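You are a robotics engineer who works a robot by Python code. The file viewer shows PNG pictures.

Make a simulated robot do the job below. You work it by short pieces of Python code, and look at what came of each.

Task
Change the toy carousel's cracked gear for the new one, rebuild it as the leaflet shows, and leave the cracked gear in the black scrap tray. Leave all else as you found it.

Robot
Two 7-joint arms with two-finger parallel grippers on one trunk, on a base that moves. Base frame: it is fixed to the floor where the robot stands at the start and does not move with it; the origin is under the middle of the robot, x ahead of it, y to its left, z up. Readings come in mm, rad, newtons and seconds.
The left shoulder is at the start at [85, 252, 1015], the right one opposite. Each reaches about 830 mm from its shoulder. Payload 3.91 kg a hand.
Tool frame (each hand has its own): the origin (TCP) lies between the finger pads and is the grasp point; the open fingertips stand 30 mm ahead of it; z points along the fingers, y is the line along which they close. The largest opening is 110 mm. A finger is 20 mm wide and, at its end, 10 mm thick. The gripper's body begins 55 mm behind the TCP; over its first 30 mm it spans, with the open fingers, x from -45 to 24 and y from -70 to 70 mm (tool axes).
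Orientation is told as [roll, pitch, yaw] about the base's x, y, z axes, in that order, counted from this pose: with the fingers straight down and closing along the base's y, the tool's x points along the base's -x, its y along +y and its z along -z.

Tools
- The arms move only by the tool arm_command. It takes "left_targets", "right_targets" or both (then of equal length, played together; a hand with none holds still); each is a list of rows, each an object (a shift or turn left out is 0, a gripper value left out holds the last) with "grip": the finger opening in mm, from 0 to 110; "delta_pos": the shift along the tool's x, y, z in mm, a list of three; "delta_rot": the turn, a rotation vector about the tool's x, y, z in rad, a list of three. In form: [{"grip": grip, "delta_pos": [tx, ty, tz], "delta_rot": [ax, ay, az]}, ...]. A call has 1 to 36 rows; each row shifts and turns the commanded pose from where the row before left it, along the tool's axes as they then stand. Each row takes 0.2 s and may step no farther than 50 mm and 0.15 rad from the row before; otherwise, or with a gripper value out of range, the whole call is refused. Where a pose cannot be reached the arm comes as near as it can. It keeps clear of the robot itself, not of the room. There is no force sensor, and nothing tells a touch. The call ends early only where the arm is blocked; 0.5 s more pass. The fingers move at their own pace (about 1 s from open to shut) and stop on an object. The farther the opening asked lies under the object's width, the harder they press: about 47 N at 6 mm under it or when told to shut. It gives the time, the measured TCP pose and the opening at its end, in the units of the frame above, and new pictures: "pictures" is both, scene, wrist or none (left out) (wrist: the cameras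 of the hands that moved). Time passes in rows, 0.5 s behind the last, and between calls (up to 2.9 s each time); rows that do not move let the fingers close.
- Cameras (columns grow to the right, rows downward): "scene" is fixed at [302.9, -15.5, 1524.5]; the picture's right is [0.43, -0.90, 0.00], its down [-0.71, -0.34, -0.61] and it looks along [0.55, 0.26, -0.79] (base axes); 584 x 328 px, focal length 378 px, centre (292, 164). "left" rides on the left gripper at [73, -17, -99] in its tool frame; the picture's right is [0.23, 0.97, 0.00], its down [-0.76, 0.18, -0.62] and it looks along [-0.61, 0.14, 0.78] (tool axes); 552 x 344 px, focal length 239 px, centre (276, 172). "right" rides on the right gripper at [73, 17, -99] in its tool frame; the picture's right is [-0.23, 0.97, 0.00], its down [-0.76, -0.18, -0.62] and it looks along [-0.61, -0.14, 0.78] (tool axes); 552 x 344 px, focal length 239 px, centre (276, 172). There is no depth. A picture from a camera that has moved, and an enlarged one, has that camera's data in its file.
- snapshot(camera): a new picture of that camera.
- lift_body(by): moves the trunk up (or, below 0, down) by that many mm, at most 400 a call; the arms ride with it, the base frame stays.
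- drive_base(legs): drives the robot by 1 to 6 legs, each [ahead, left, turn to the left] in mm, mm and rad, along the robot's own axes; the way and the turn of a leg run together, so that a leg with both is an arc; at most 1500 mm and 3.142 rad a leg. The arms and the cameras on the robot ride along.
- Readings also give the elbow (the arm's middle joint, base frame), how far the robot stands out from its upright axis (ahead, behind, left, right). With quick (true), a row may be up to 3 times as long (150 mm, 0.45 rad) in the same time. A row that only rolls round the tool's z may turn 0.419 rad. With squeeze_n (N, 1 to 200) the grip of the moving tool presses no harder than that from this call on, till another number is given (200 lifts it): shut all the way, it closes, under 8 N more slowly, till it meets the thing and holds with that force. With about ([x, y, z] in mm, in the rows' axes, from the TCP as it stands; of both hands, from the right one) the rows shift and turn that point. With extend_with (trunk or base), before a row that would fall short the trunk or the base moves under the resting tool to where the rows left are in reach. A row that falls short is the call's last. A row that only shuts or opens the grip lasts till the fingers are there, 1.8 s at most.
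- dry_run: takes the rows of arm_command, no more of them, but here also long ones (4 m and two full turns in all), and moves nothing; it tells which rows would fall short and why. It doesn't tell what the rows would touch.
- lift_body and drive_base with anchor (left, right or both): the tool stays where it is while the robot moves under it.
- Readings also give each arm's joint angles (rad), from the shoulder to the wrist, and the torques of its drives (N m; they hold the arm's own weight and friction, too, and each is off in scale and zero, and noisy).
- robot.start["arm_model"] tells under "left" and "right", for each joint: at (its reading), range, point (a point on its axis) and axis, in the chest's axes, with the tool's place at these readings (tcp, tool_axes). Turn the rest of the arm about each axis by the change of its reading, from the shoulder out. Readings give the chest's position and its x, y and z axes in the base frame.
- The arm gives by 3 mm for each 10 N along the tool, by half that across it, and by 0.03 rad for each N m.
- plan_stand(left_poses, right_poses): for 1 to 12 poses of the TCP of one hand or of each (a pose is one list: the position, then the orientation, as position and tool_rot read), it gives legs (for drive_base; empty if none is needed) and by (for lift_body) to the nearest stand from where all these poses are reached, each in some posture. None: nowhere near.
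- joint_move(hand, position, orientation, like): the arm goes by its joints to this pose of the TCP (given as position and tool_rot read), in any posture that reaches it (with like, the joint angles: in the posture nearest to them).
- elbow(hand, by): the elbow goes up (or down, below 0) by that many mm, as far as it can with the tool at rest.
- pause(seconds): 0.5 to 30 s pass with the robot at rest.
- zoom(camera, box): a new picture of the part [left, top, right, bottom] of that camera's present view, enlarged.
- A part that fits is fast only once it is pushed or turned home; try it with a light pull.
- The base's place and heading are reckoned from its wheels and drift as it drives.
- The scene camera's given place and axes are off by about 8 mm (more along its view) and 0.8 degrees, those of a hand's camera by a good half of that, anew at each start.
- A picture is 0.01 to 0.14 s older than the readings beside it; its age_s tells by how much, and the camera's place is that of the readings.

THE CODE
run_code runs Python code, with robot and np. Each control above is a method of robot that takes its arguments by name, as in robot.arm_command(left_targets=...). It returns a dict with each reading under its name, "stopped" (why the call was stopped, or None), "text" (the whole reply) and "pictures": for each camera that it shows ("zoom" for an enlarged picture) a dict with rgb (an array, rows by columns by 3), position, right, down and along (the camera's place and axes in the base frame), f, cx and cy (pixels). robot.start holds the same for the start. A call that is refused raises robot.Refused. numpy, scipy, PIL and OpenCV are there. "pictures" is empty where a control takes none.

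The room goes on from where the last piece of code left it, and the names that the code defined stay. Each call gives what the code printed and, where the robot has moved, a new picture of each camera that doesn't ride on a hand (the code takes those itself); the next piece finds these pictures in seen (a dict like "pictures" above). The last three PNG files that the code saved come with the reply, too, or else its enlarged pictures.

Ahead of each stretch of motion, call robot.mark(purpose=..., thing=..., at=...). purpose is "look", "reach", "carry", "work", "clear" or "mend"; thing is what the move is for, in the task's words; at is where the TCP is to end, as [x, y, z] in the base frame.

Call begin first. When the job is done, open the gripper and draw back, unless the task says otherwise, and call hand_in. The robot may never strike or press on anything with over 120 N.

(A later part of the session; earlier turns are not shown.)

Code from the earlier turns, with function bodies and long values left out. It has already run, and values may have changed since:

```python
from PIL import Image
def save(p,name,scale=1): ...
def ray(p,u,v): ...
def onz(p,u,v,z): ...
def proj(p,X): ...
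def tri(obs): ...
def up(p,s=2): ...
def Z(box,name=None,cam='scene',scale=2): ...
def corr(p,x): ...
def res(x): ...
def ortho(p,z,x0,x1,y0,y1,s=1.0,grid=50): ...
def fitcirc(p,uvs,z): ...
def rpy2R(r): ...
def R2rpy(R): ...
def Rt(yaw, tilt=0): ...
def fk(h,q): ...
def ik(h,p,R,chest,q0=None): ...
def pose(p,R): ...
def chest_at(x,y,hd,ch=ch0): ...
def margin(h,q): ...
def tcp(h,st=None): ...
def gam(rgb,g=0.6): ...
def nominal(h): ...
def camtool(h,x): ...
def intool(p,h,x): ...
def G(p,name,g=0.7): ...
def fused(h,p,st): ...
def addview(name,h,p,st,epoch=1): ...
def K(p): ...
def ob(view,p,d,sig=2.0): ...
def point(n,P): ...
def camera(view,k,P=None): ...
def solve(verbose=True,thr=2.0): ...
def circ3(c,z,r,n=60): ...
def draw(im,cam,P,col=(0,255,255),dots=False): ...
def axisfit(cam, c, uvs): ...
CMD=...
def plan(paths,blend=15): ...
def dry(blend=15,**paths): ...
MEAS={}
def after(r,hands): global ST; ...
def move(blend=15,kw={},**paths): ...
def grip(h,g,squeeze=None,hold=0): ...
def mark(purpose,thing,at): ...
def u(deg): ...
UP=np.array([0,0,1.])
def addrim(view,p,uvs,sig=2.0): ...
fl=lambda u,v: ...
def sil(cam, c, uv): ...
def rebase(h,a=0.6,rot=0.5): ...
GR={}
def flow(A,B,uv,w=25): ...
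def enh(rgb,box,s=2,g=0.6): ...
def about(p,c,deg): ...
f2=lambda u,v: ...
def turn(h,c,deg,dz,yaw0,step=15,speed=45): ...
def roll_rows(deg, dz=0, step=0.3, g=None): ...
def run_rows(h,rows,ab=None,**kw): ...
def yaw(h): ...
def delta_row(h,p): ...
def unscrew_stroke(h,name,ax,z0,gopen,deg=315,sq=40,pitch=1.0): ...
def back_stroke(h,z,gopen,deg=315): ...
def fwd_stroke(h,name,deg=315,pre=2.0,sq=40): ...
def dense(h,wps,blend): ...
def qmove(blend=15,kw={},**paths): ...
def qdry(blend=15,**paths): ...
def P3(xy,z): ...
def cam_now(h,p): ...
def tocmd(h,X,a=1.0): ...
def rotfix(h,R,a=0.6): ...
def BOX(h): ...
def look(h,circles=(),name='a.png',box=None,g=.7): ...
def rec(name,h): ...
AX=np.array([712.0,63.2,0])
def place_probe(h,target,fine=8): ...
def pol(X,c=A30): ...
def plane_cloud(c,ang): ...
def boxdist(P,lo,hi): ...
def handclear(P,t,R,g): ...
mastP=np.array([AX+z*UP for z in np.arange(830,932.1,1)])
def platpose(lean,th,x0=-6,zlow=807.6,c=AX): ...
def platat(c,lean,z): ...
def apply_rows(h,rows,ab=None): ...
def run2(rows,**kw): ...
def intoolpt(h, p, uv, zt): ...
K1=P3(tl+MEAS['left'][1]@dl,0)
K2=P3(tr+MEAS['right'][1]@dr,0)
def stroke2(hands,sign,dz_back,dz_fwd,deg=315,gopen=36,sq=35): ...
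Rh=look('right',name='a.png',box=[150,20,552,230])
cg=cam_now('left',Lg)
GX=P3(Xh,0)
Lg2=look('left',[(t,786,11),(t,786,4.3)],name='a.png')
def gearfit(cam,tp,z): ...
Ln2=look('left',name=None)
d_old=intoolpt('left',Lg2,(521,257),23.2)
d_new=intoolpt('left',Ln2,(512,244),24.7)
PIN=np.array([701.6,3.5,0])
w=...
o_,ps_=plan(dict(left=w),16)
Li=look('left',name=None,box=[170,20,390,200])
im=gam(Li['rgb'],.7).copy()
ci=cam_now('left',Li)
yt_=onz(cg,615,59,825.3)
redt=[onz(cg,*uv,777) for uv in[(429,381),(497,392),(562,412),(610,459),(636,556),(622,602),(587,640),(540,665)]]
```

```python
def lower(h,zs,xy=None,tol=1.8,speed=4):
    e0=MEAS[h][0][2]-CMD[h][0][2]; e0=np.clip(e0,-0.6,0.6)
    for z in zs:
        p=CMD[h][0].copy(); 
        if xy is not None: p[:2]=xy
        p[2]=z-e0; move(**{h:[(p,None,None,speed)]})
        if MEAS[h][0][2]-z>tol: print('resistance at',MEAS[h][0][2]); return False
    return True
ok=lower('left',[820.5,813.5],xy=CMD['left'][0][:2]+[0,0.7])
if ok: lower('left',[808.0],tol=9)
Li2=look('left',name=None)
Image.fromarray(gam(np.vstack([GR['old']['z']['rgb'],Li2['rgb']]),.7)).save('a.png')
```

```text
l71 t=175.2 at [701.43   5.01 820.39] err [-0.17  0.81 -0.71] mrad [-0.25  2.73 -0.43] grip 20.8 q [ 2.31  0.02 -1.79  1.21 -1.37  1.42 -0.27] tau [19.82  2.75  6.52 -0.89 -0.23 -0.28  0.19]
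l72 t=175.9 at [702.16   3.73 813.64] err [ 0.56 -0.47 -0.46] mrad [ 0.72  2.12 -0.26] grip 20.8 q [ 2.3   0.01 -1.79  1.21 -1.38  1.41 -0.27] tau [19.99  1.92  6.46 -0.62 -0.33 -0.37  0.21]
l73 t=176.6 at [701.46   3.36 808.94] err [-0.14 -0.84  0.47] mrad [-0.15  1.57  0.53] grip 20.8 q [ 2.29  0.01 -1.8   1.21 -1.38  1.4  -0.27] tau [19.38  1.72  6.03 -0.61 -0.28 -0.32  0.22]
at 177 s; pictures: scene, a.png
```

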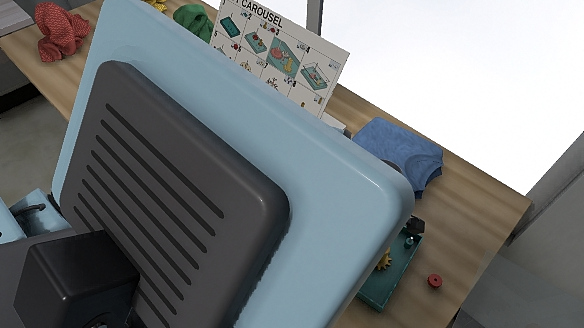

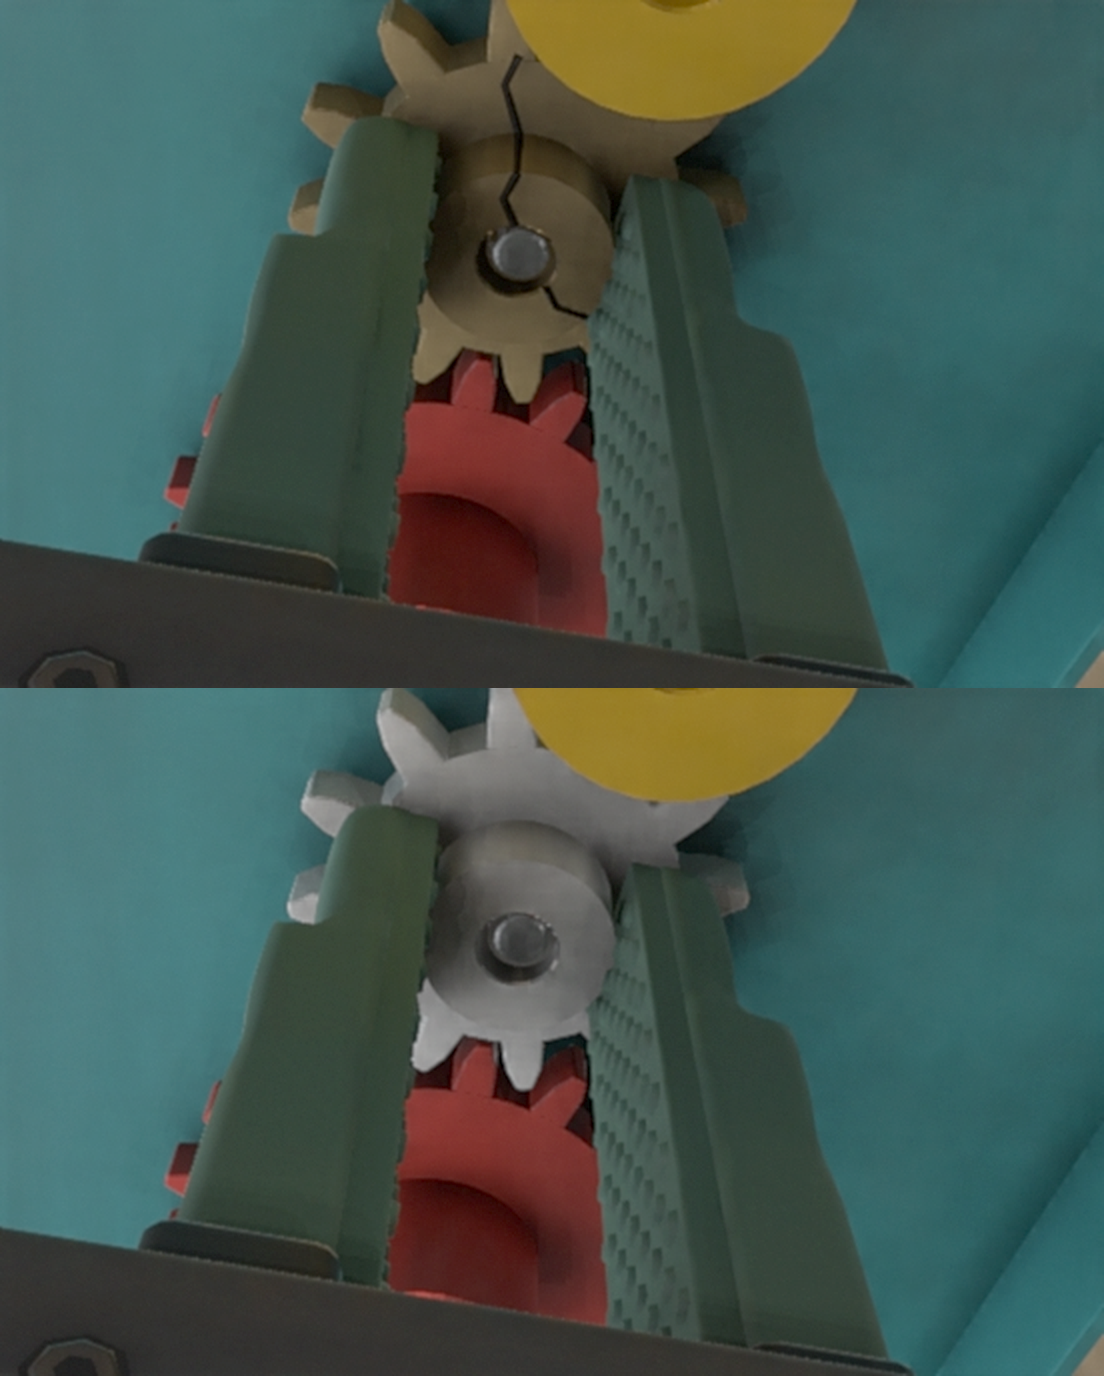

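```python
mark('clear','new gear',PIN+880*UP)
run_rows('left',[dict(delta_pos=[0,0,-0.8]),dict(grip=32.)])
move(left=[(P3(CMD['left'][0],900),None,None,22)])
Lm=look('left',name='a.png',box=[200,10,360,170])
```

```text
l74 t=177.3 at [701.61   3.28 808.8 ] err [ 0.01 -0.92 -0.46] mrad [0.09 1.5  0.61] grip 32.0 q [ 2.29  0.01 -1.8   1.21 -1.38  1.4  -0.27] tau [19.86  1.68  6.59 -0.52 -0.16 -0.22  0.21]
l75 t=178.8 at [700.89   3.98 899.42] err [-0.71 -0.22 -0.58] mrad [-1.72  1.98 -0.44] grip 32.0 q [ 2.42  0.02 -1.7   1.18 -1.3   1.54 -0.29] tau [19.25  2.27  6.17 -1.23 -0.11 -0.12  0.17]
at 179 s; pictures: scene, a.png
```

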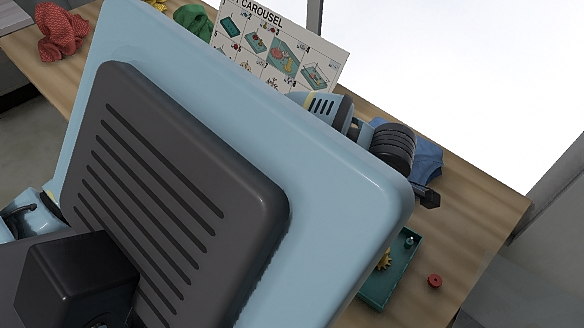

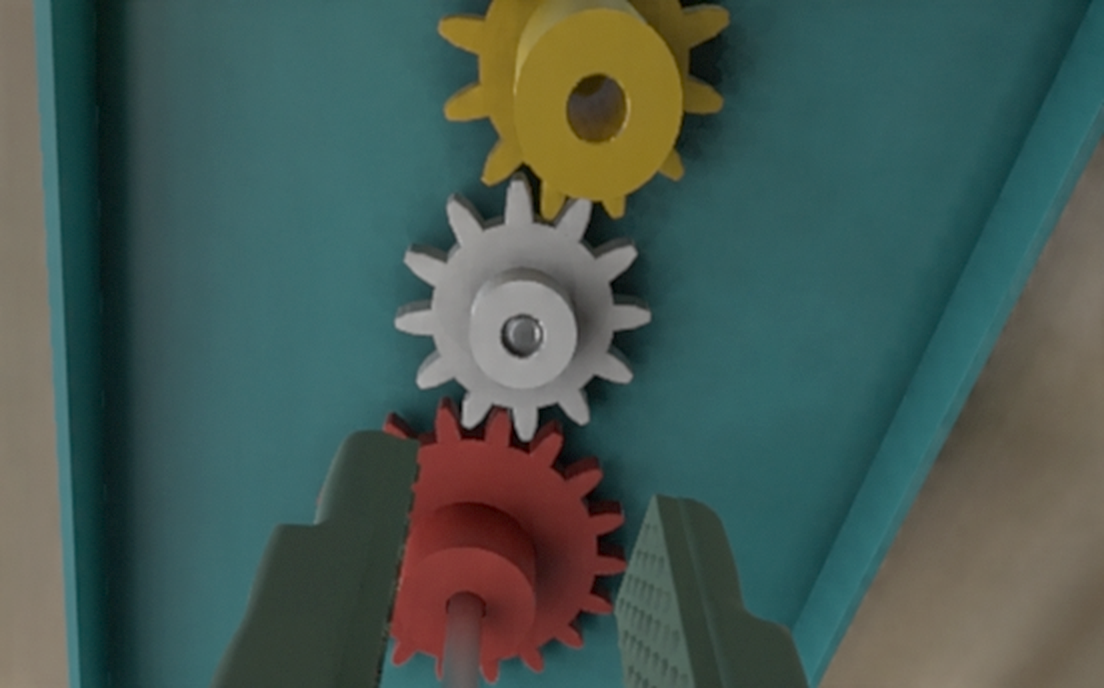

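```python
pl0=GR['lid']['cmd'][0].copy(); Rl0=GR['lid']['cmd'][1]
wl=[(P3(PIN-5*u(80),965),None,None,40),(P3((680,60),990),None,None,40),(P3((615,220),985),Rt(115),None,40),(P3((545,265),935),Rt(170),37,40)]
wr=[(P3((590,-170),986),Rl0,None,20),(P3(pl0,986),Rl0,None,30)]
o_,ps_=plan(dict(left=wl,right=wr),20)
def lidpts(t):
    C=np.array([[637,181],[819,149],[775,-114],[593,-82]],float)-[630.5,-16.6]+t[:2]
    a_,b_=np.meshgrid(np.linspace(0,1,12),np.linspace(0,1,16)); a_=a_.reshape(-1,1);b_=b_.reshape(-1,1)
    XY=C[0]+a_*(C[1]-C[0])+b_*(C[3]-C[0]); return np.c_[XY,np.full(len(XY),t[2]-35)]
def handdist(P,t,R):
    Q=(P-t)@R; Qa=Q.copy(); Qa[:,1]=np.abs(Qa[:,1])
    return min(boxdist(Qa,[-48,0,-140],[24,70,-55]),boxdist(Qa,[-12,0,-55],[12,38,30]),boxdist(Qa,[55,0,-125],[98,40,-94]))
for a_,b_ in zip(ps_['left'],ps_['right']): print(a_[0],b_[0],'lid %.0f mast %.0f'%(handdist(lidpts(b_[0]),a_[0],a_[1]),handdist(mastP,a_[0],a_[1])-4), 'lid over mast %.0f'%(np.linalg.norm(lidpts(b_[0])[:,None]-mastP[None,-5:],axis=2).min()))
dry(left=wl,right=wr,blend=20)
```

```text
[701.47   3.39 909.42] [ 522.84 -357.08  965.85] lid 117 mast 31 lid over mast 251
[701.17   1.44 931.88] [ 528.71 -340.74  967.61] lid 119 mast 47 lid over mast 234
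[698.97   4.3  963.08] [ 534.8  -323.78  969.44] lid 136 mast 44 lid over mast 216
[688.61  34.5  979.62] [ 540.88 -306.82  971.27] lid 153 mast 23 lid over mast 198
[676.68  67.97 989.23] [ 546.97 -289.86  973.09] lid 166 mast 23 lid over mast 181
[663.86  99.73 988.76] [ 553.06 -272.9   974.92] lid 168 mast 33 lid over mast 163
[650.99 131.4  987.77] [ 559.15 -255.94  976.74] lid 170 mast 65 lid over mast 145
[638.13 163.07 986.78] [ 565.24 -238.98  978.57] lid 174 mast 101 lid over mast 128
[625.26 194.74 985.79] [ 571.32 -222.02  980.4 ] lid 180 mast 139 lid over mast 110
[613.41 219.87 983.46] [ 577.41 -205.06  982.22] lid 181 mast 165 lid over mast 93
[604.4  226.82 977.43] [ 583.5  -188.1   984.05] lid 170 mast 166 lid over mast 76
[595.58 232.48 971.13] [ 589.25 -171.01  985.43] lid 158 mast 166 lid over mast 60
[586.76 238.15 964.83] [ 595.71 -148.74  986.  ] lid 145 mast 166 lid over mast 39
[577.95 243.82 958.53] [ 602.76 -122.5   986.  ] lid 128 mast 166 lid over mast 20
[569.13 249.49 952.23] [609.81 -96.26 986.  ] lid 112 mast 168 lid over mast 19
[560.31 255.16 945.94] [616.85 -70.02 986.  ] lid 99 mast 173 lid over mast 20
[552.29 260.31 940.21] [623.88 -43.88 986.  ] lid 92 mast 180 lid over mast 20
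[547.15 263.62 936.54] [629.05 -24.62 986.  ] lid 86 mast 185 lid over mast 21
[545. 265. 935.] [631.24 -16.46 986.  ] lid 83 mast 187 lid over mast 21
19 rows: every row is in reach
at 179 s; pictures: scene
```

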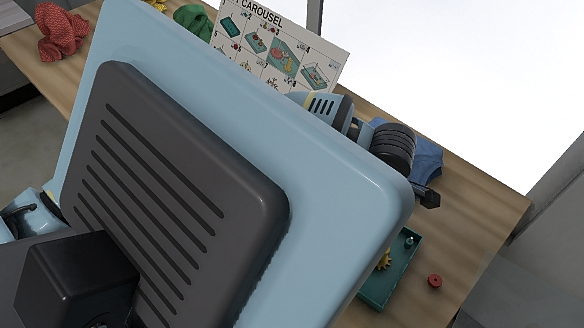

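```python
mark('carry','clear lid',pl0)
move(left=wl,right=wr,blend=20)
Rw2=look('right',name=None,box=[150,0,552,230]); Rw1=GR['lid']['top'][0]
print(flow(Rw1,Rw2,[(498,49),(527,205),(676,237),(722,255),(571,378),(340,320),(650,330)],15))
Image.fromarray(gam(np.vstack([Rw1['rgb'],Rw2['rgb']]),.7)).save('a.png')
```

```text
l76 t=183.1 at [544.79 264.03 934.24] err [-0.21 -0.97 -0.76] mrad [-0.66 -0.87  2.48] grip 36.5 q [ 2.62  0.79 -1.6   2.41 -1.15  1.53  1.75] tau [12.05  0.21  5.41 -1.68 -0.27 -0.2   0.14]
r76 t=183.1 at [631.25 -16.3  986.45] err [0.01 0.16 0.45] mrad [-0.05  3.24  2.49] grip 11.4 q [ 2.49  0.42 -1.5   1.65 -1.26  1.74 -0.44] tau [18.31 -0.34  7.72 -2.81 -0.27 -0.23  0.12]
[[-1.1  -1.47]
 [-1.39 -1.22]
 [-1.02 -1.43]
 [-0.63 -0.81]
 [-0.98 -0.69]
 [ 0.9  -0.14]
 [ 6.73 -1.19]]
at 183 s; pictures: scene, a.png
```

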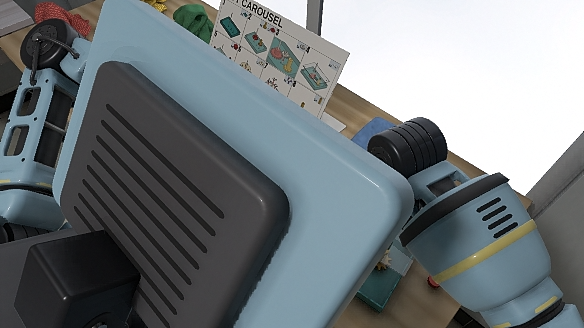

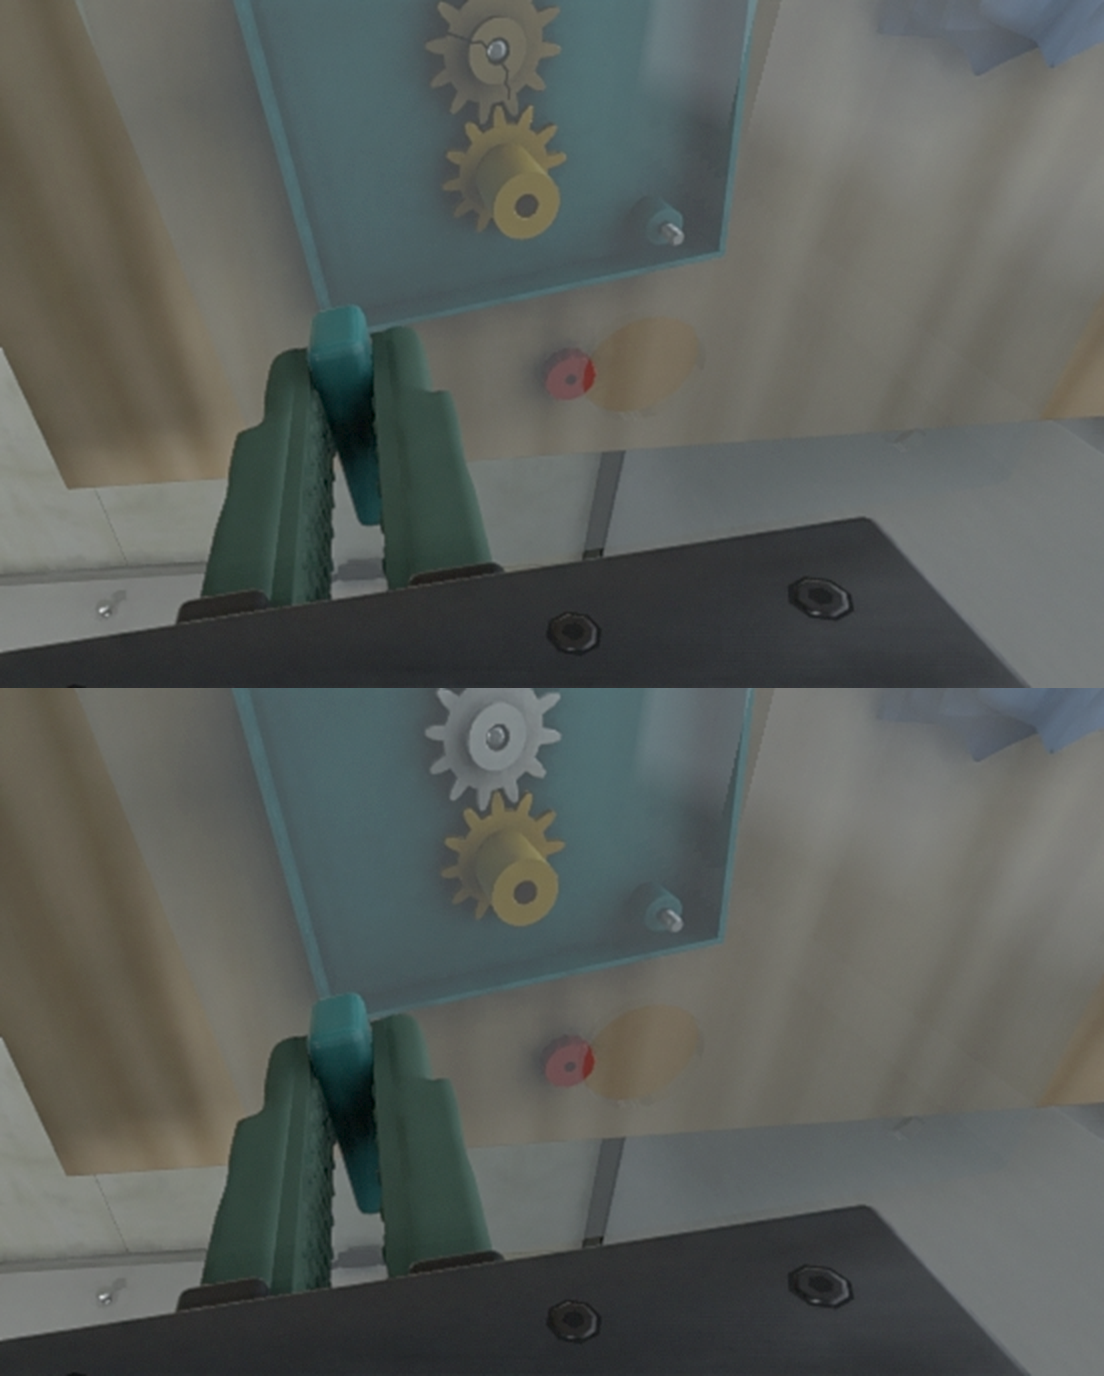

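```python
move(right=[(P3(pl0,866),None,None,24)])
Rw3=look('right',name=None,box=[150,20,552,230]); im=gam(Rw3['rgb'],.7).copy()
cref=camera(GR['lid']['meas'][2],K(GR['lid']['wide'])); cnow=cam_now('right',Rw3)
LIDP=[onz(cref,702,452,825.3),onz(cref,943,470,805.4),onz(cref,639,143,784.5),onz(cref,993,471,789.3)]
print(LIDP,[proj(cnow,X) for X in LIDP])
draw(im,cnow,np.array(LIDP),dots=True); Image.fromarray(im).save('a.png')
Ry=Z([335,70,500,170],None,'right'); im=gam(Ry['rgb'],.6).copy(); cy=cam_now('right',Ry); draw(im,cy,np.array(LIDP),dots=True); draw(im,cy,circ3(LIDP[0],825.3,12.2)); Image.fromarray(im).save('b.png')
```

```text
r77 t=184.9 at [630.68 -17.36 866.05] err [-0.57 -0.9   0.05] mrad [0.65 0.37 1.38] grip 11.4 q [ 2.3   0.46 -1.61  1.77 -1.46  1.56 -0.4 ] tau [18.52 -1.22  7.85 -1.62 -0.28 -0.21  0.09]
[array([692.1 , -42.49, 825.3 ]), array([750.08, -89.23, 805.4 ]), array([700.68,   3.56, 784.5 ]), array([ 774.48, -113.83,  789.3 ])] [array([629.84, 349.66]), array([841.53, 379.8 ]), array([580.79, 102.42]), array([894.3 , 389.52])]
at 185 s; pictures: scene, a.png, b.png
```

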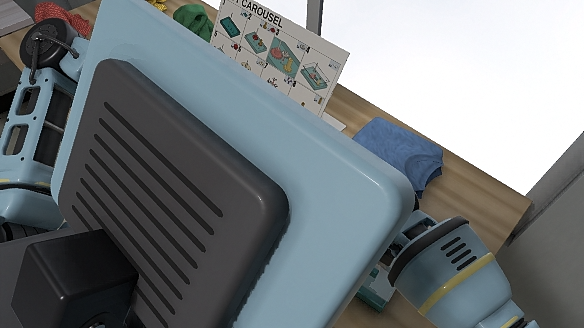

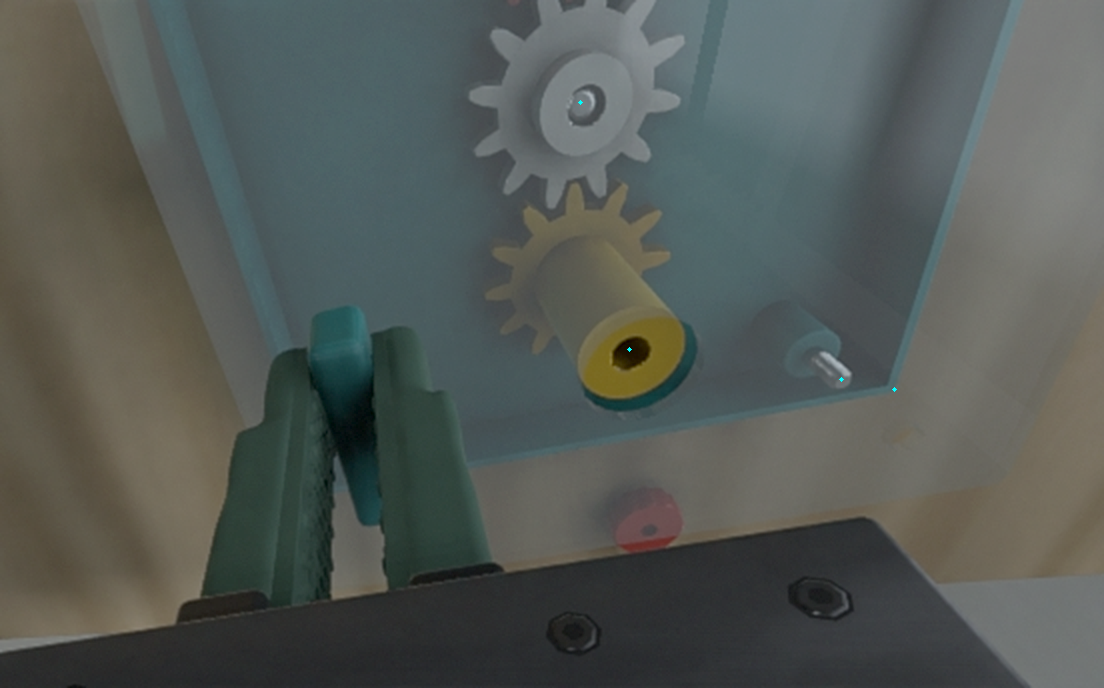

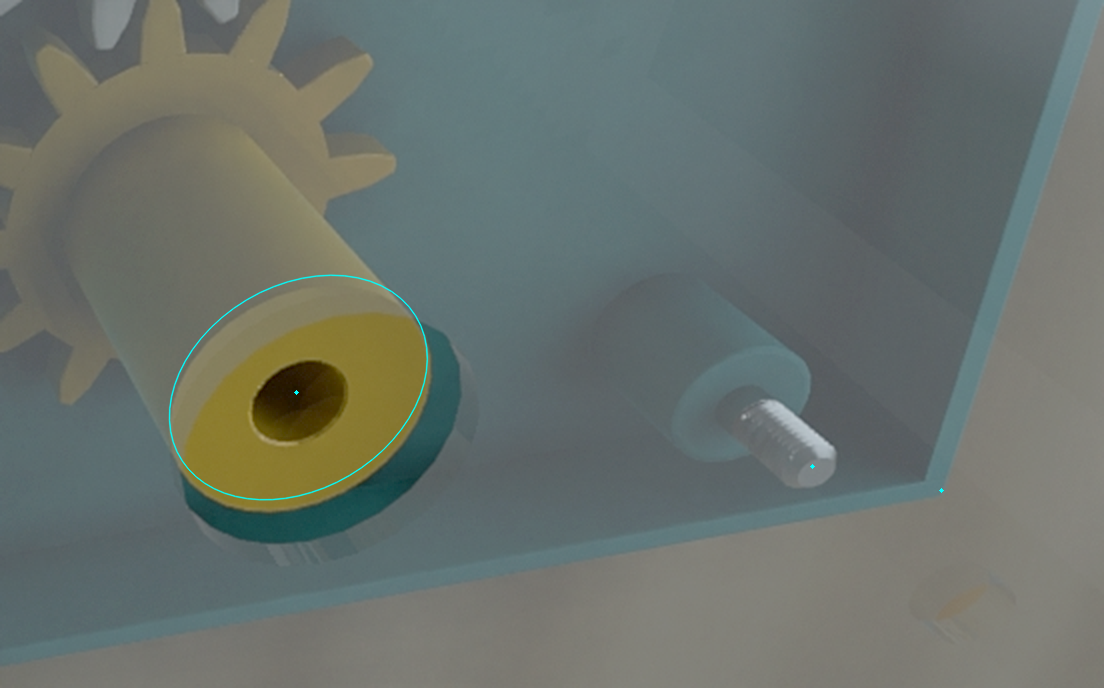

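```python
ok=lower('right',[857.5],xy=CMD['right'][0][:2]+[-0.1,0.1])
if ok: ok=lower('right',[844],xy=CMD['right'][0][:2]+[0,0.3],speed=7)
St2=Z([440,110,532,190],None,'right'); im=gam(St2['rgb'],.6).copy(); draw(im,cam_now('right',St2),np.array(LIDP),dots=True)
Image.fromarray(im).save('a.png')
```

```text
r78 t=185.8 at [631.07 -15.95 857.22] err [-0.07  0.41 -0.23] mrad [-0.4   0.86  1.73] grip 11.4 q [ 2.29  0.46 -1.62  1.77 -1.47  1.55 -0.39] tau [18.73 -1.37  8.05 -1.63 -0.31 -0.25  0.12]
r79 t=186.8 at [630.47 -15.78 844.75] err [-0.67  0.28  0.52] mrad [ 0.22 -0.58  1.26] grip 11.4 q [ 2.27  0.46 -1.63  1.78 -1.5   1.53 -0.39] tau [18.14 -0.83  7.95 -1.39 -0.28 -0.24  0.1 ]
at 187 s; pictures: scene, a.png
```

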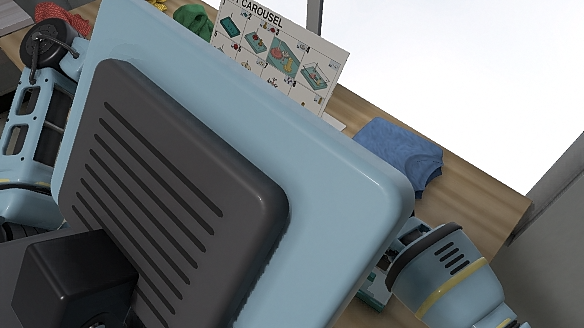

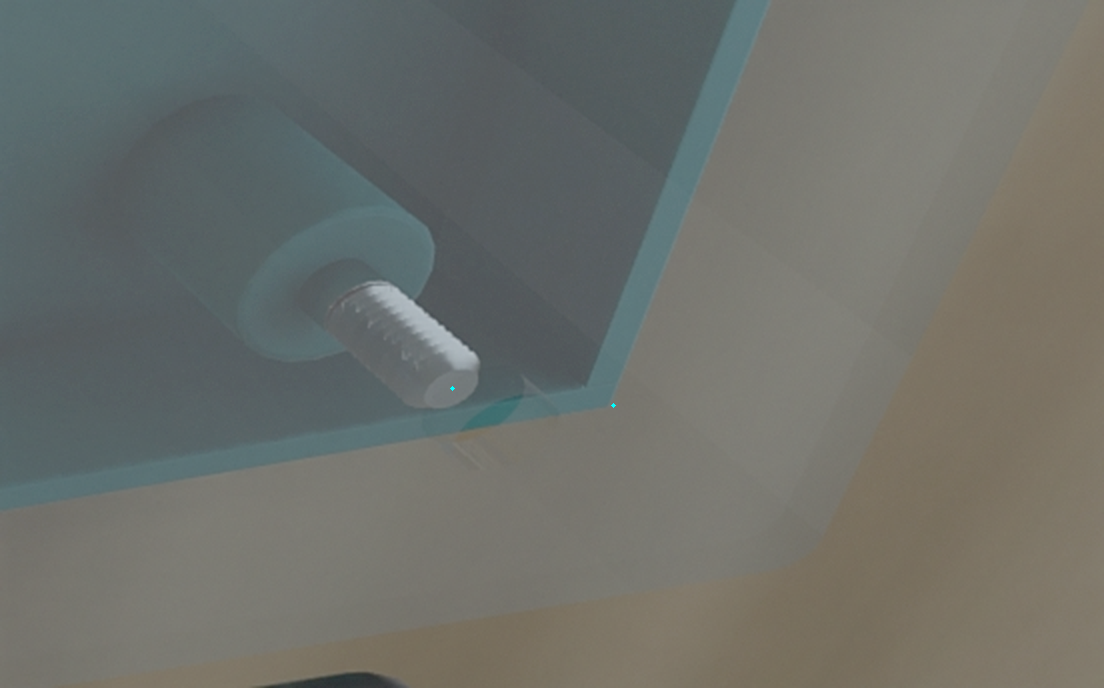

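```python
ok=lower('right',[836.5],xy=CMD['right'][0][:2]+[0,-0.5],tol=1.5)
if ok: ok=lower('right',[830],tol=1.5)
if ok: lower('right',[825.0],tol=9)
St3=Z([440,110,532,190],None,'right')
Image.fromarray(gam(np.vstack([GR['lid']['stud']['rgb'],St3['rgb']]),.7)).save('a.png')
look('right',name='b.png',box=[150,20,552,230]);
```

```text
r80 t=187.7 at [630.29 -16.87 835.92] err [-0.86 -0.31 -0.07] mrad [-0.45  0.44  2.75] grip 11.4 q [ 2.25  0.46 -1.64  1.78 -1.51  1.52 -0.39] tau [18.56 -0.75  7.98 -1.48 -0.27 -0.27  0.05]
r81 t=188.4 at [630.66 -17.56 830.3 ] err [-0.49 -1.    0.24] mrad [0.79 1.24 1.74] grip 11.4 q [ 2.24  0.46 -1.65  1.78 -1.52  1.51 -0.39] tau [18.54 -0.53  8.02 -1.13 -0.33 -0.27  0.11]
r82 t=189.3 at [631.23 -16.79 826.96] err [ 0.09 -0.24  2.2 ] mrad [ 4.32 -5.63  3.72] grip 11.4 q [ 2.24  0.46 -1.65  1.78 -1.53  1.5  -0.39] tau [17.58 -1.1   6.88 -1.1  -0.1   0.03  0.1 ]
at 189 s; pictures: scene, a.png, b.png
```

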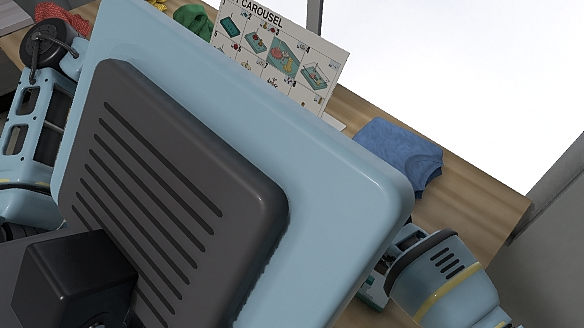

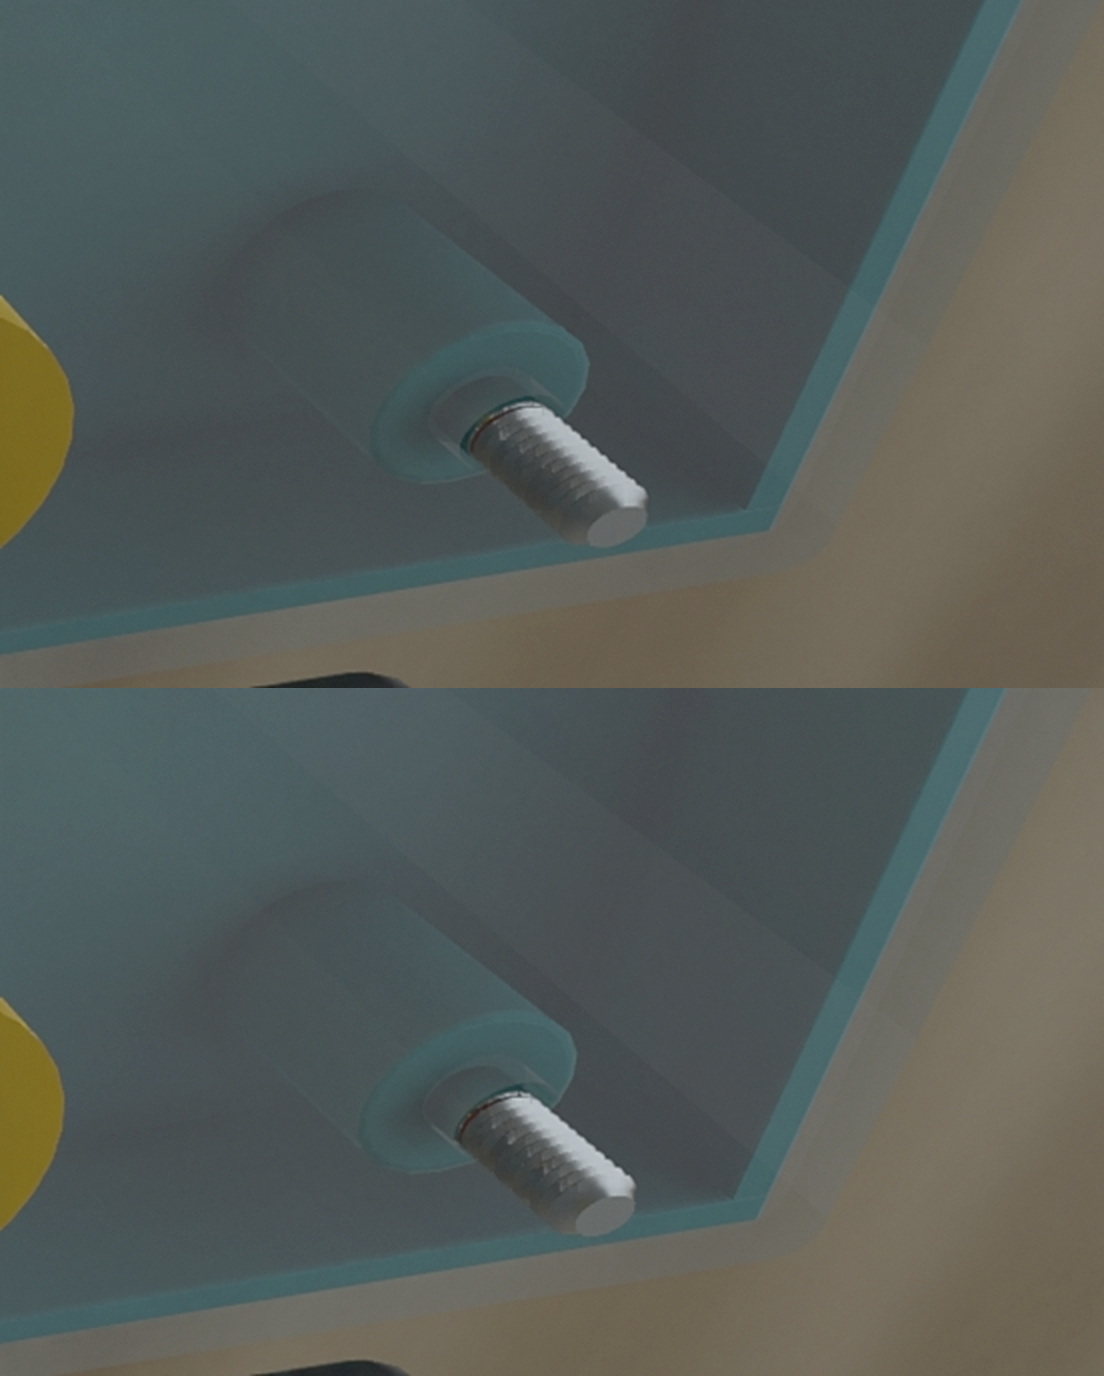

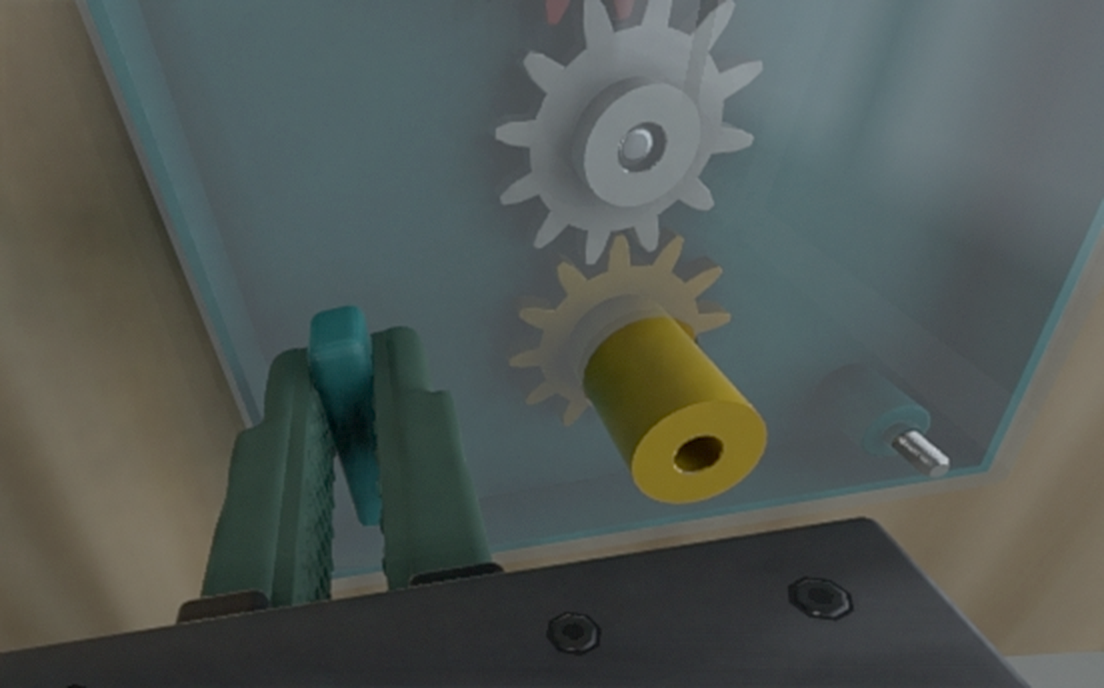

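```python
mark('clear','clear lid',P3(pl0,880))
run_rows('right',[dict(delta_pos=[0,0,-1.5]),dict(grip=26.)])
NUT={}
for h,k,uv in(('left','k1_park',(517,272)),('right','k2_park',(585,303))):
    p_,m_,_=GR[k]['open']; zt=m_[0][2]-(758.7+17.4); d=intoolpt(h,p_,uv,zt); NUT[h]=m_[0]+m_[1]@d; print(h,d,NUT[h])
wl=[(P3((555,190),880),Rt(200),37),(P3(NUT['left'],835),Rt(212),37,25),(P3(NUT['left'],795),None,37,14)]
wr=[(P3(CMD['right'][0],865),None,None,22),(P3((665,-110),880),Rt(-45),37),(P3(NUT['right'],840),Rt(5),37,25),(P3(NUT['right'],794),None,37,14)]
qdry(left=wl,right=wr,blend=12)
mark('reach','red thumb nuts',P3(NUT['left'],795))
qmove(left=wl,right=wr,blend=12)
La=look('left',name=None);Ra_=look('right',name=None)
Image.fromarray(gam(np.vstack([La['rgb'],Ra_['rgb']]),.7)).save('a.png')
```

```text
r83 t=189.9 at [631.58 -16.43 826.97] err [0.44 0.13 0.71] mrad [1.   4.56 3.33] grip 26.1 q [ 2.24  0.46 -1.65  1.77 -1.52  1.51 -0.39] tau [18.2  -1.67  6.67 -1.44 -0.13  0.03  0.07]
left [ 0.53 -0.09 18.85] [560.19 148.52 776.1 ]
right [ 1.2   0.11 16.57] [ 699.55 -161.41  776.1 ]
14 rows: every row is in reach
l84 t=193.2 at [560.39 148.15 794.76] err [ 0.21 -0.37 -0.24] mrad [ 0.98  1.37 -1.36] grip 36.5 q [ 2.4   0.38 -1.88  2.14 -1.51  1.27  2.59] tau [15.25  1.27  6.49  0.17 -0.17 -0.2   0.21]
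r84 t=193.2 at [ 699.9  -161.65  793.8 ] err [ 0.35 -0.24 -0.2 ] mrad [0.33 1.24 0.72] grip 37.5 q [ 2.15  0.56 -1.62  1.39 -1.58  1.51 -2.71] tau [19.4  -0.8   6.75 -0.91 -0.2  -0.1   0.04]
at 193 s; pictures: scene, a.png
```

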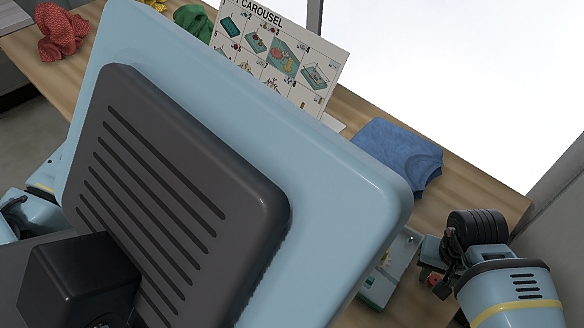

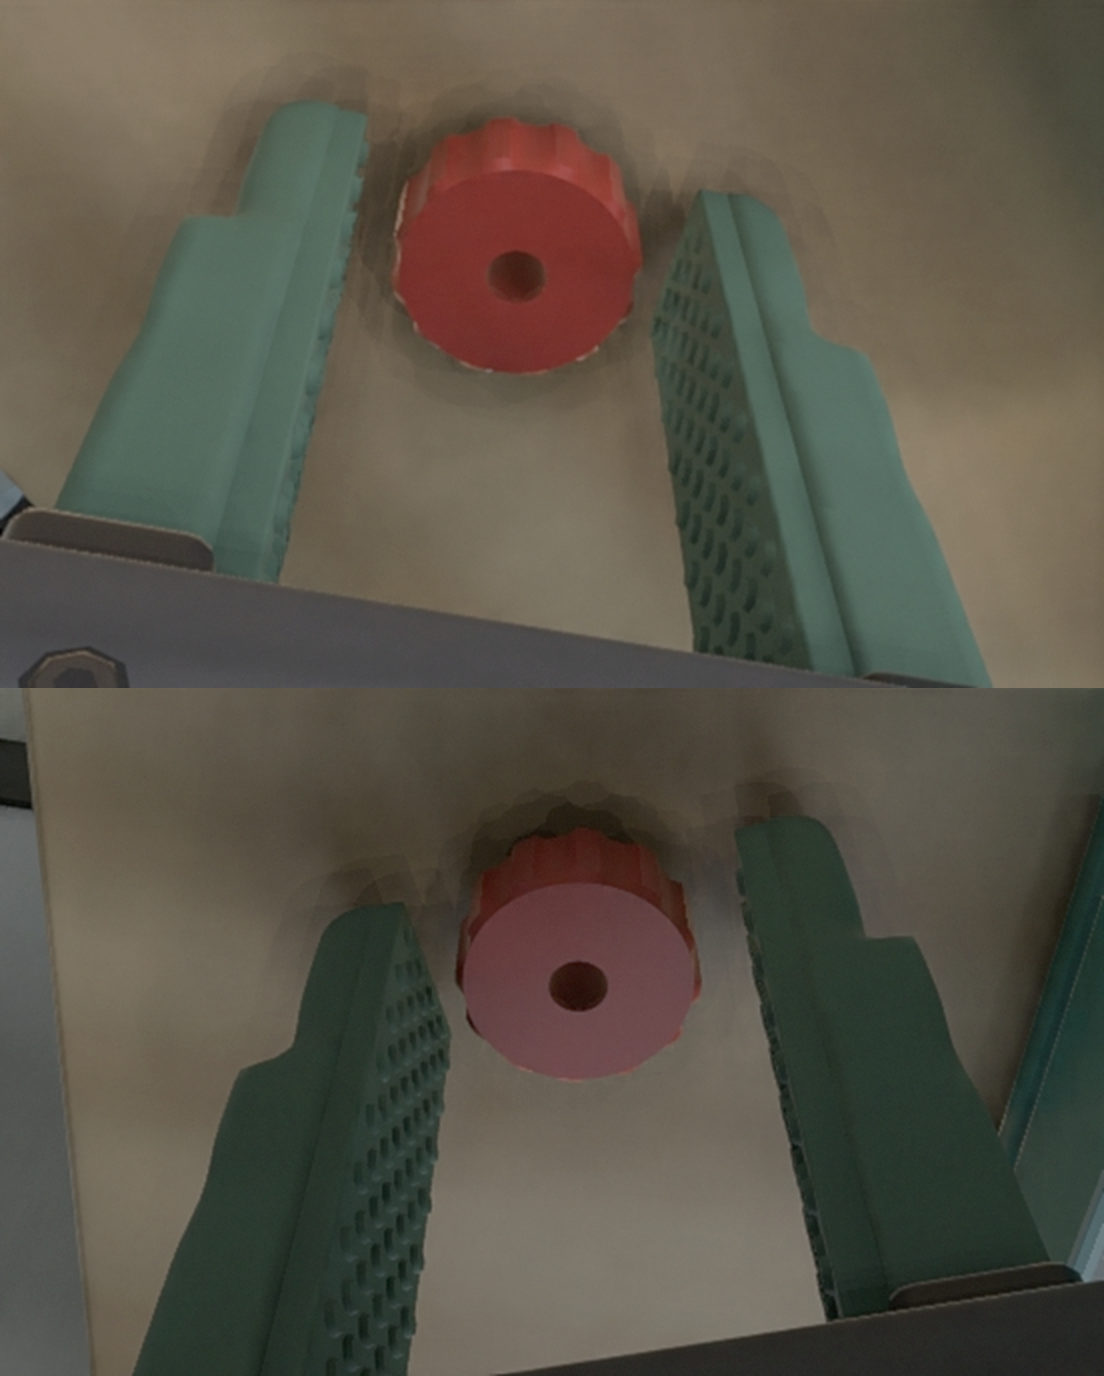

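```python
dl=intoolpt('left',La,(516,276),794.8-776.1); dr=intoolpt('right',Ra_,(579,298),793.8-775.5); print(dl,dr)
mark('carry','red thumb nuts',K1+831*UP)
run2({'left':[dict(delta_pos=[float(dl[0]),float(dl[1]),0.]),dict(grip=0.)],'right':[dict(delta_pos=[float(dr[0]),float(dr[1]),0.3]),dict(grip=0.)]},squeeze_n=35)
La=look('left',name=None);Ra_=look('right',name=None)
Image.fromarray(gam(np.vstack([La['rgb'],Ra_['rgb']]),.7)).save('c.png')
wl=[(P3(CMD['left'][0],835),None,None,22),(P3((600,153),875),Rt(228),None),(K1+875*UP,Rt(238),None,25)]
wr=[(P3(CMD['right'][0],835),None,None,22),(P3((722,-130),875),Rt(8),None),(K2+875*UP,Rt(10),None,25)]
move(left=wl,right=wr,blend=15)
Ls=look('left',[(K1,805.4,2.1)],name='a.png',box=[200,60,360,180]);Rs_=look('right',[(K2,805.4,2.1)],name='b.png',box=[192,60,352,180])
```

```text
[ 0.1 -0.1 18.7] [ 0.91 -0.62 18.3 ]
l85 t=194.4 at [560.39 148.15 794.66] err [ 0.17 -0.5  -0.34] mrad [ 0.96  1.44 -1.41] grip 26.7 q [ 2.4   0.38 -1.88  2.14 -1.51  1.27  2.59] tau [15.55  1.64  6.47  0.23 -0.15 -0.16  0.21]
r85 t=194.4 at [ 699.51 -162.33  794.39] err [ 0.81 -0.23  0.69] mrad [1.12 0.55 1.76] grip 25.0 q [ 2.15  0.57 -1.62  1.4  -1.58  1.51 -2.71] tau [19.4  -0.89  6.83 -0.85 -0.13 -0.03  0.05]
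l86 t=197.0 at [649.24 160.26 874.3 ] err [-1.76 -0.79 -0.7 ] mrad [ 1.22  0.06 -3.64] grip 26.7 q [ 2.52  0.49 -1.82  1.93 -1.31  1.4   2.69] tau [17.06  0.63  7.02 -0.74 -0.17 -0.21  0.23]
r86 t=197.0 at [751.22 -88.83 874.83] err [ 0.3   1.08 -0.17] mrad [ 1.37 -4.53  0.13] grip 25.0 q [ 2.27  0.3  -1.57  1.15 -1.5   1.63 -2.79] tau [20.95 -0.9   6.09 -1.17 -0.14  0.    0.07]
at 197 s; pictures: scene, c.png, a.png, b.png
```

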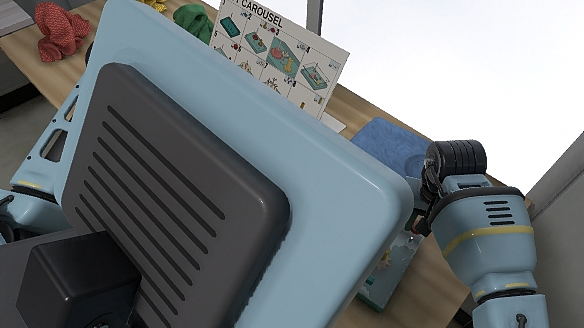

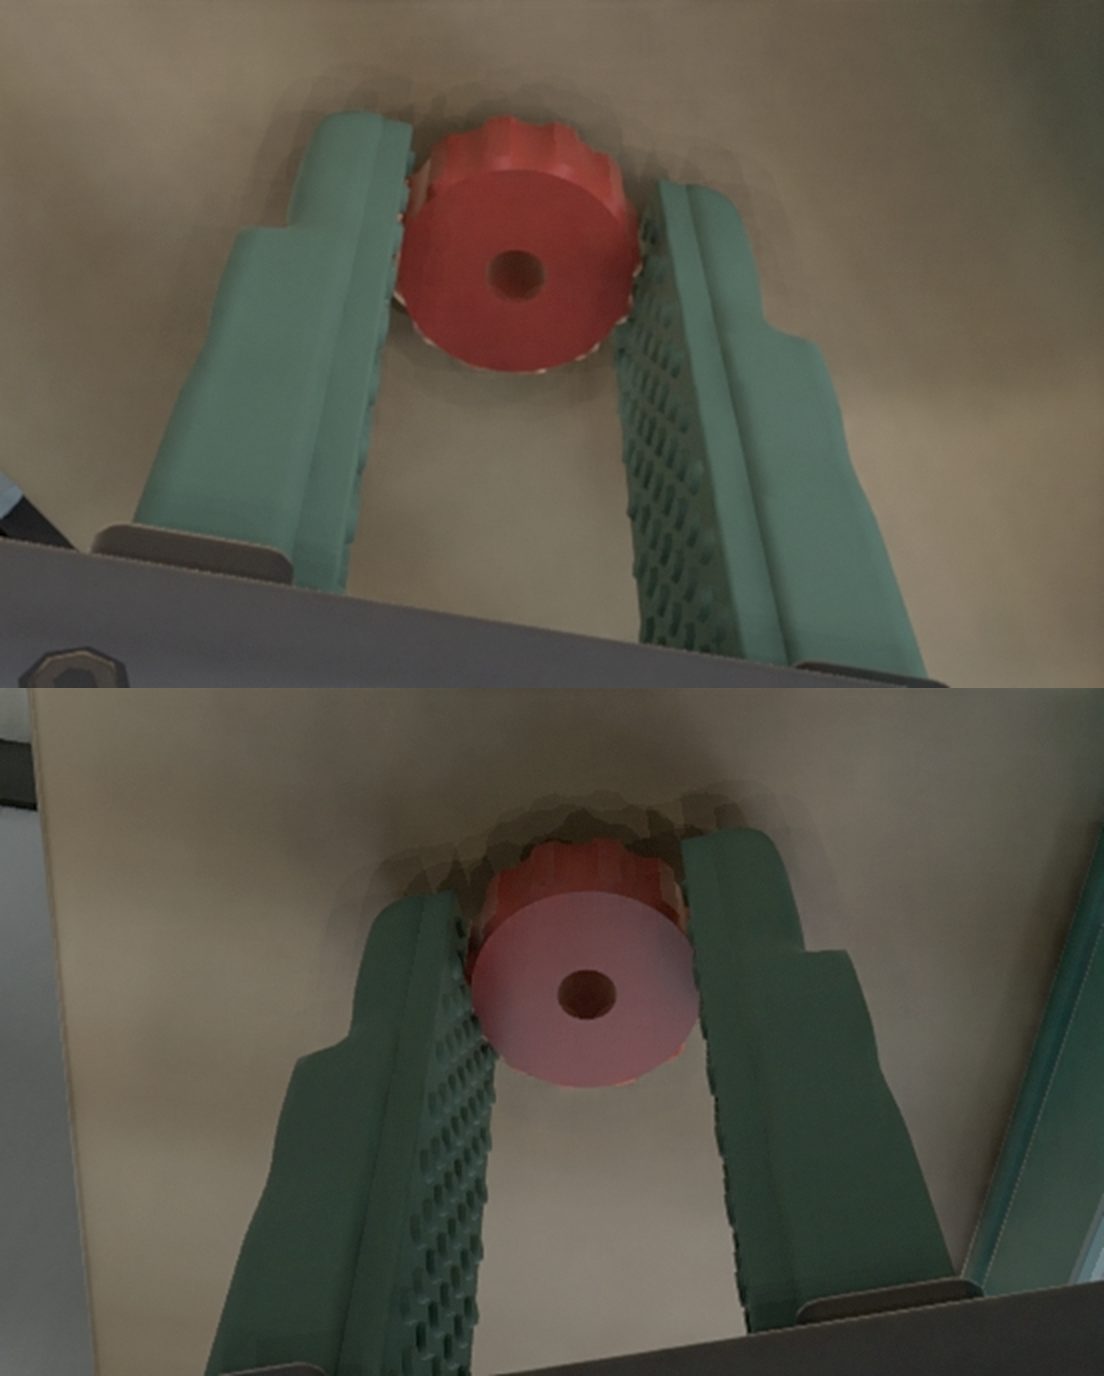

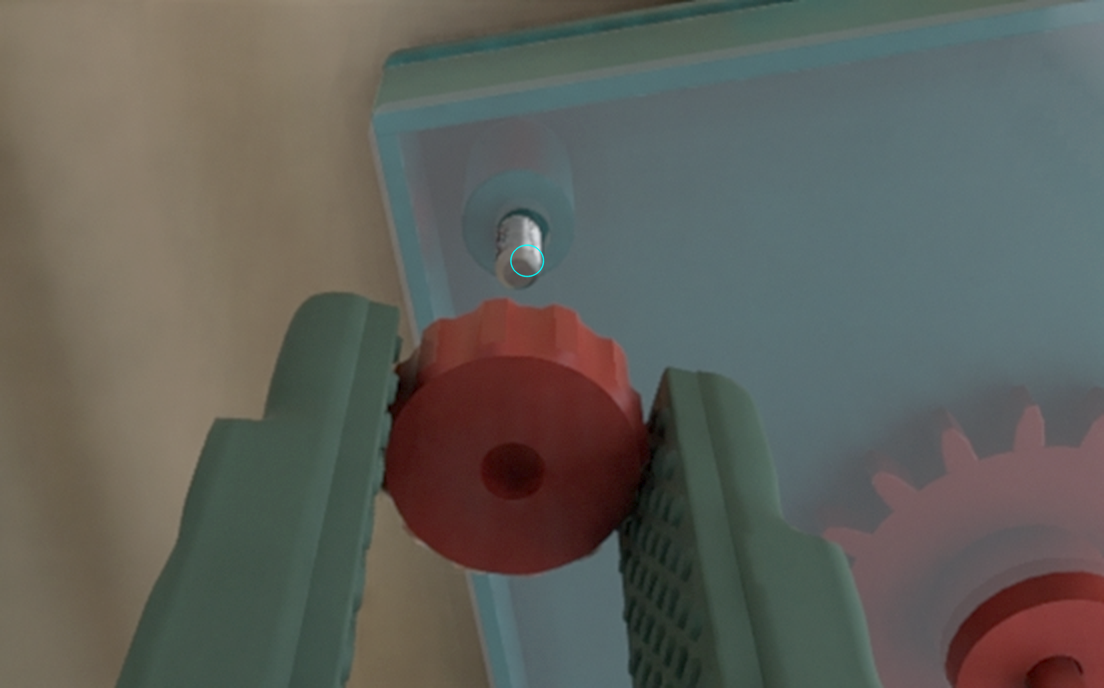

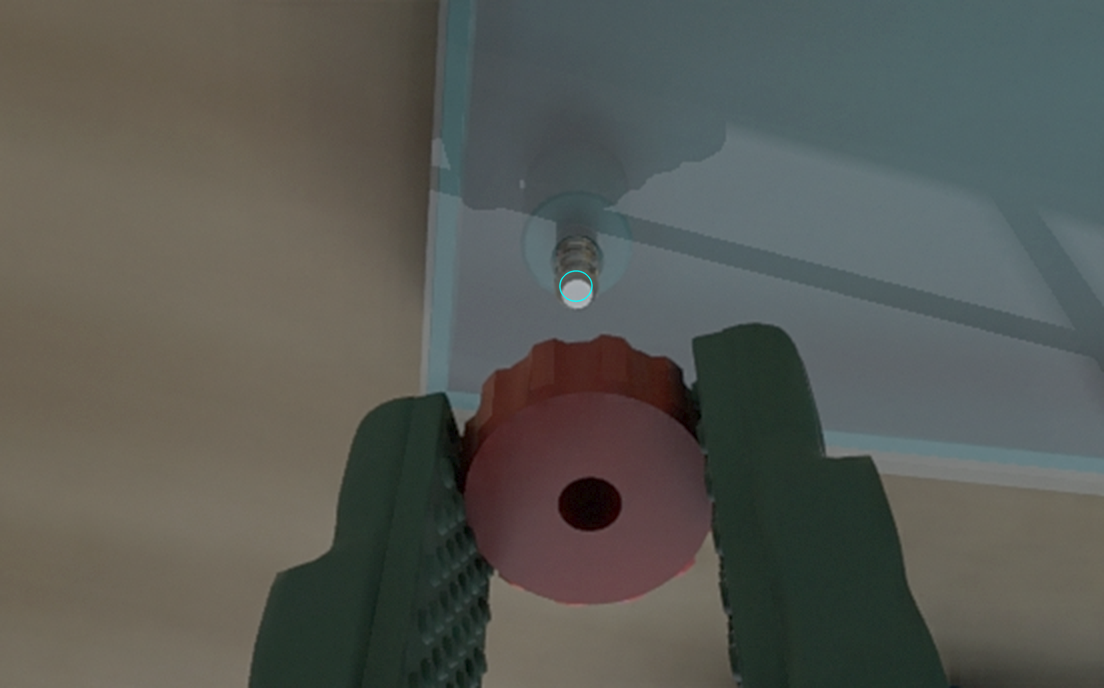

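```python
for h,p_,tipuv,postuv,nutuv,zn in(('left',Ls,(519,273),(519,223),(513,470),18.6),('right',Rs_,(577,294),(578,245),(590,503),18.3)):
    c_=cam_now(h,p_); t,R,_=MEAS[h]
    po=onz(c_,*postuv,789.3); print(h,'post',po,'tip',onz(c_,*tipuv,805.4),'tip height on post axis',sil(c_,po[:2],tipuv),'nut',t+R@intoolpt(h,p_,nutuv,zn),'tcp',t)
print(tri([(cam_now('right',Rs_),577,294),(cref,943,470),(camera('r55',K(Rh)),848,365)]))
print(tri([(cam_now('right',Rs_),578,245),(camera('r57',K(GR['lid']['stud'])),480,402),(camera('r79',K(St2)),336,283)]))
```

```text
left post [649.55 160.26 789.3 ] tip [649.47 159.84 805.4 ] tip height on post axis [  0.06 806.4 ] nut [649.27 160.58 855.7 ] tcp [649.24 160.26 874.3 ]
right post [752.02 -89.61 789.3 ] tip [752.02 -89.83 805.4 ] tip height on post axis [ -0.22 805.43] nut [751.55 -88.74 856.53] tcp [751.22 -88.83 874.83]
(array([751.21, -90.02, 804.75]), [1.0257701677637523, 0.5637662960855264, 0.4812941639315295])
(array([751.3 , -89.78, 788.74]), [0.89477923848438, 0.34986928320755284, 0.5755710595459848])
at 197 s; pictures: none, as the robot has not moved
```

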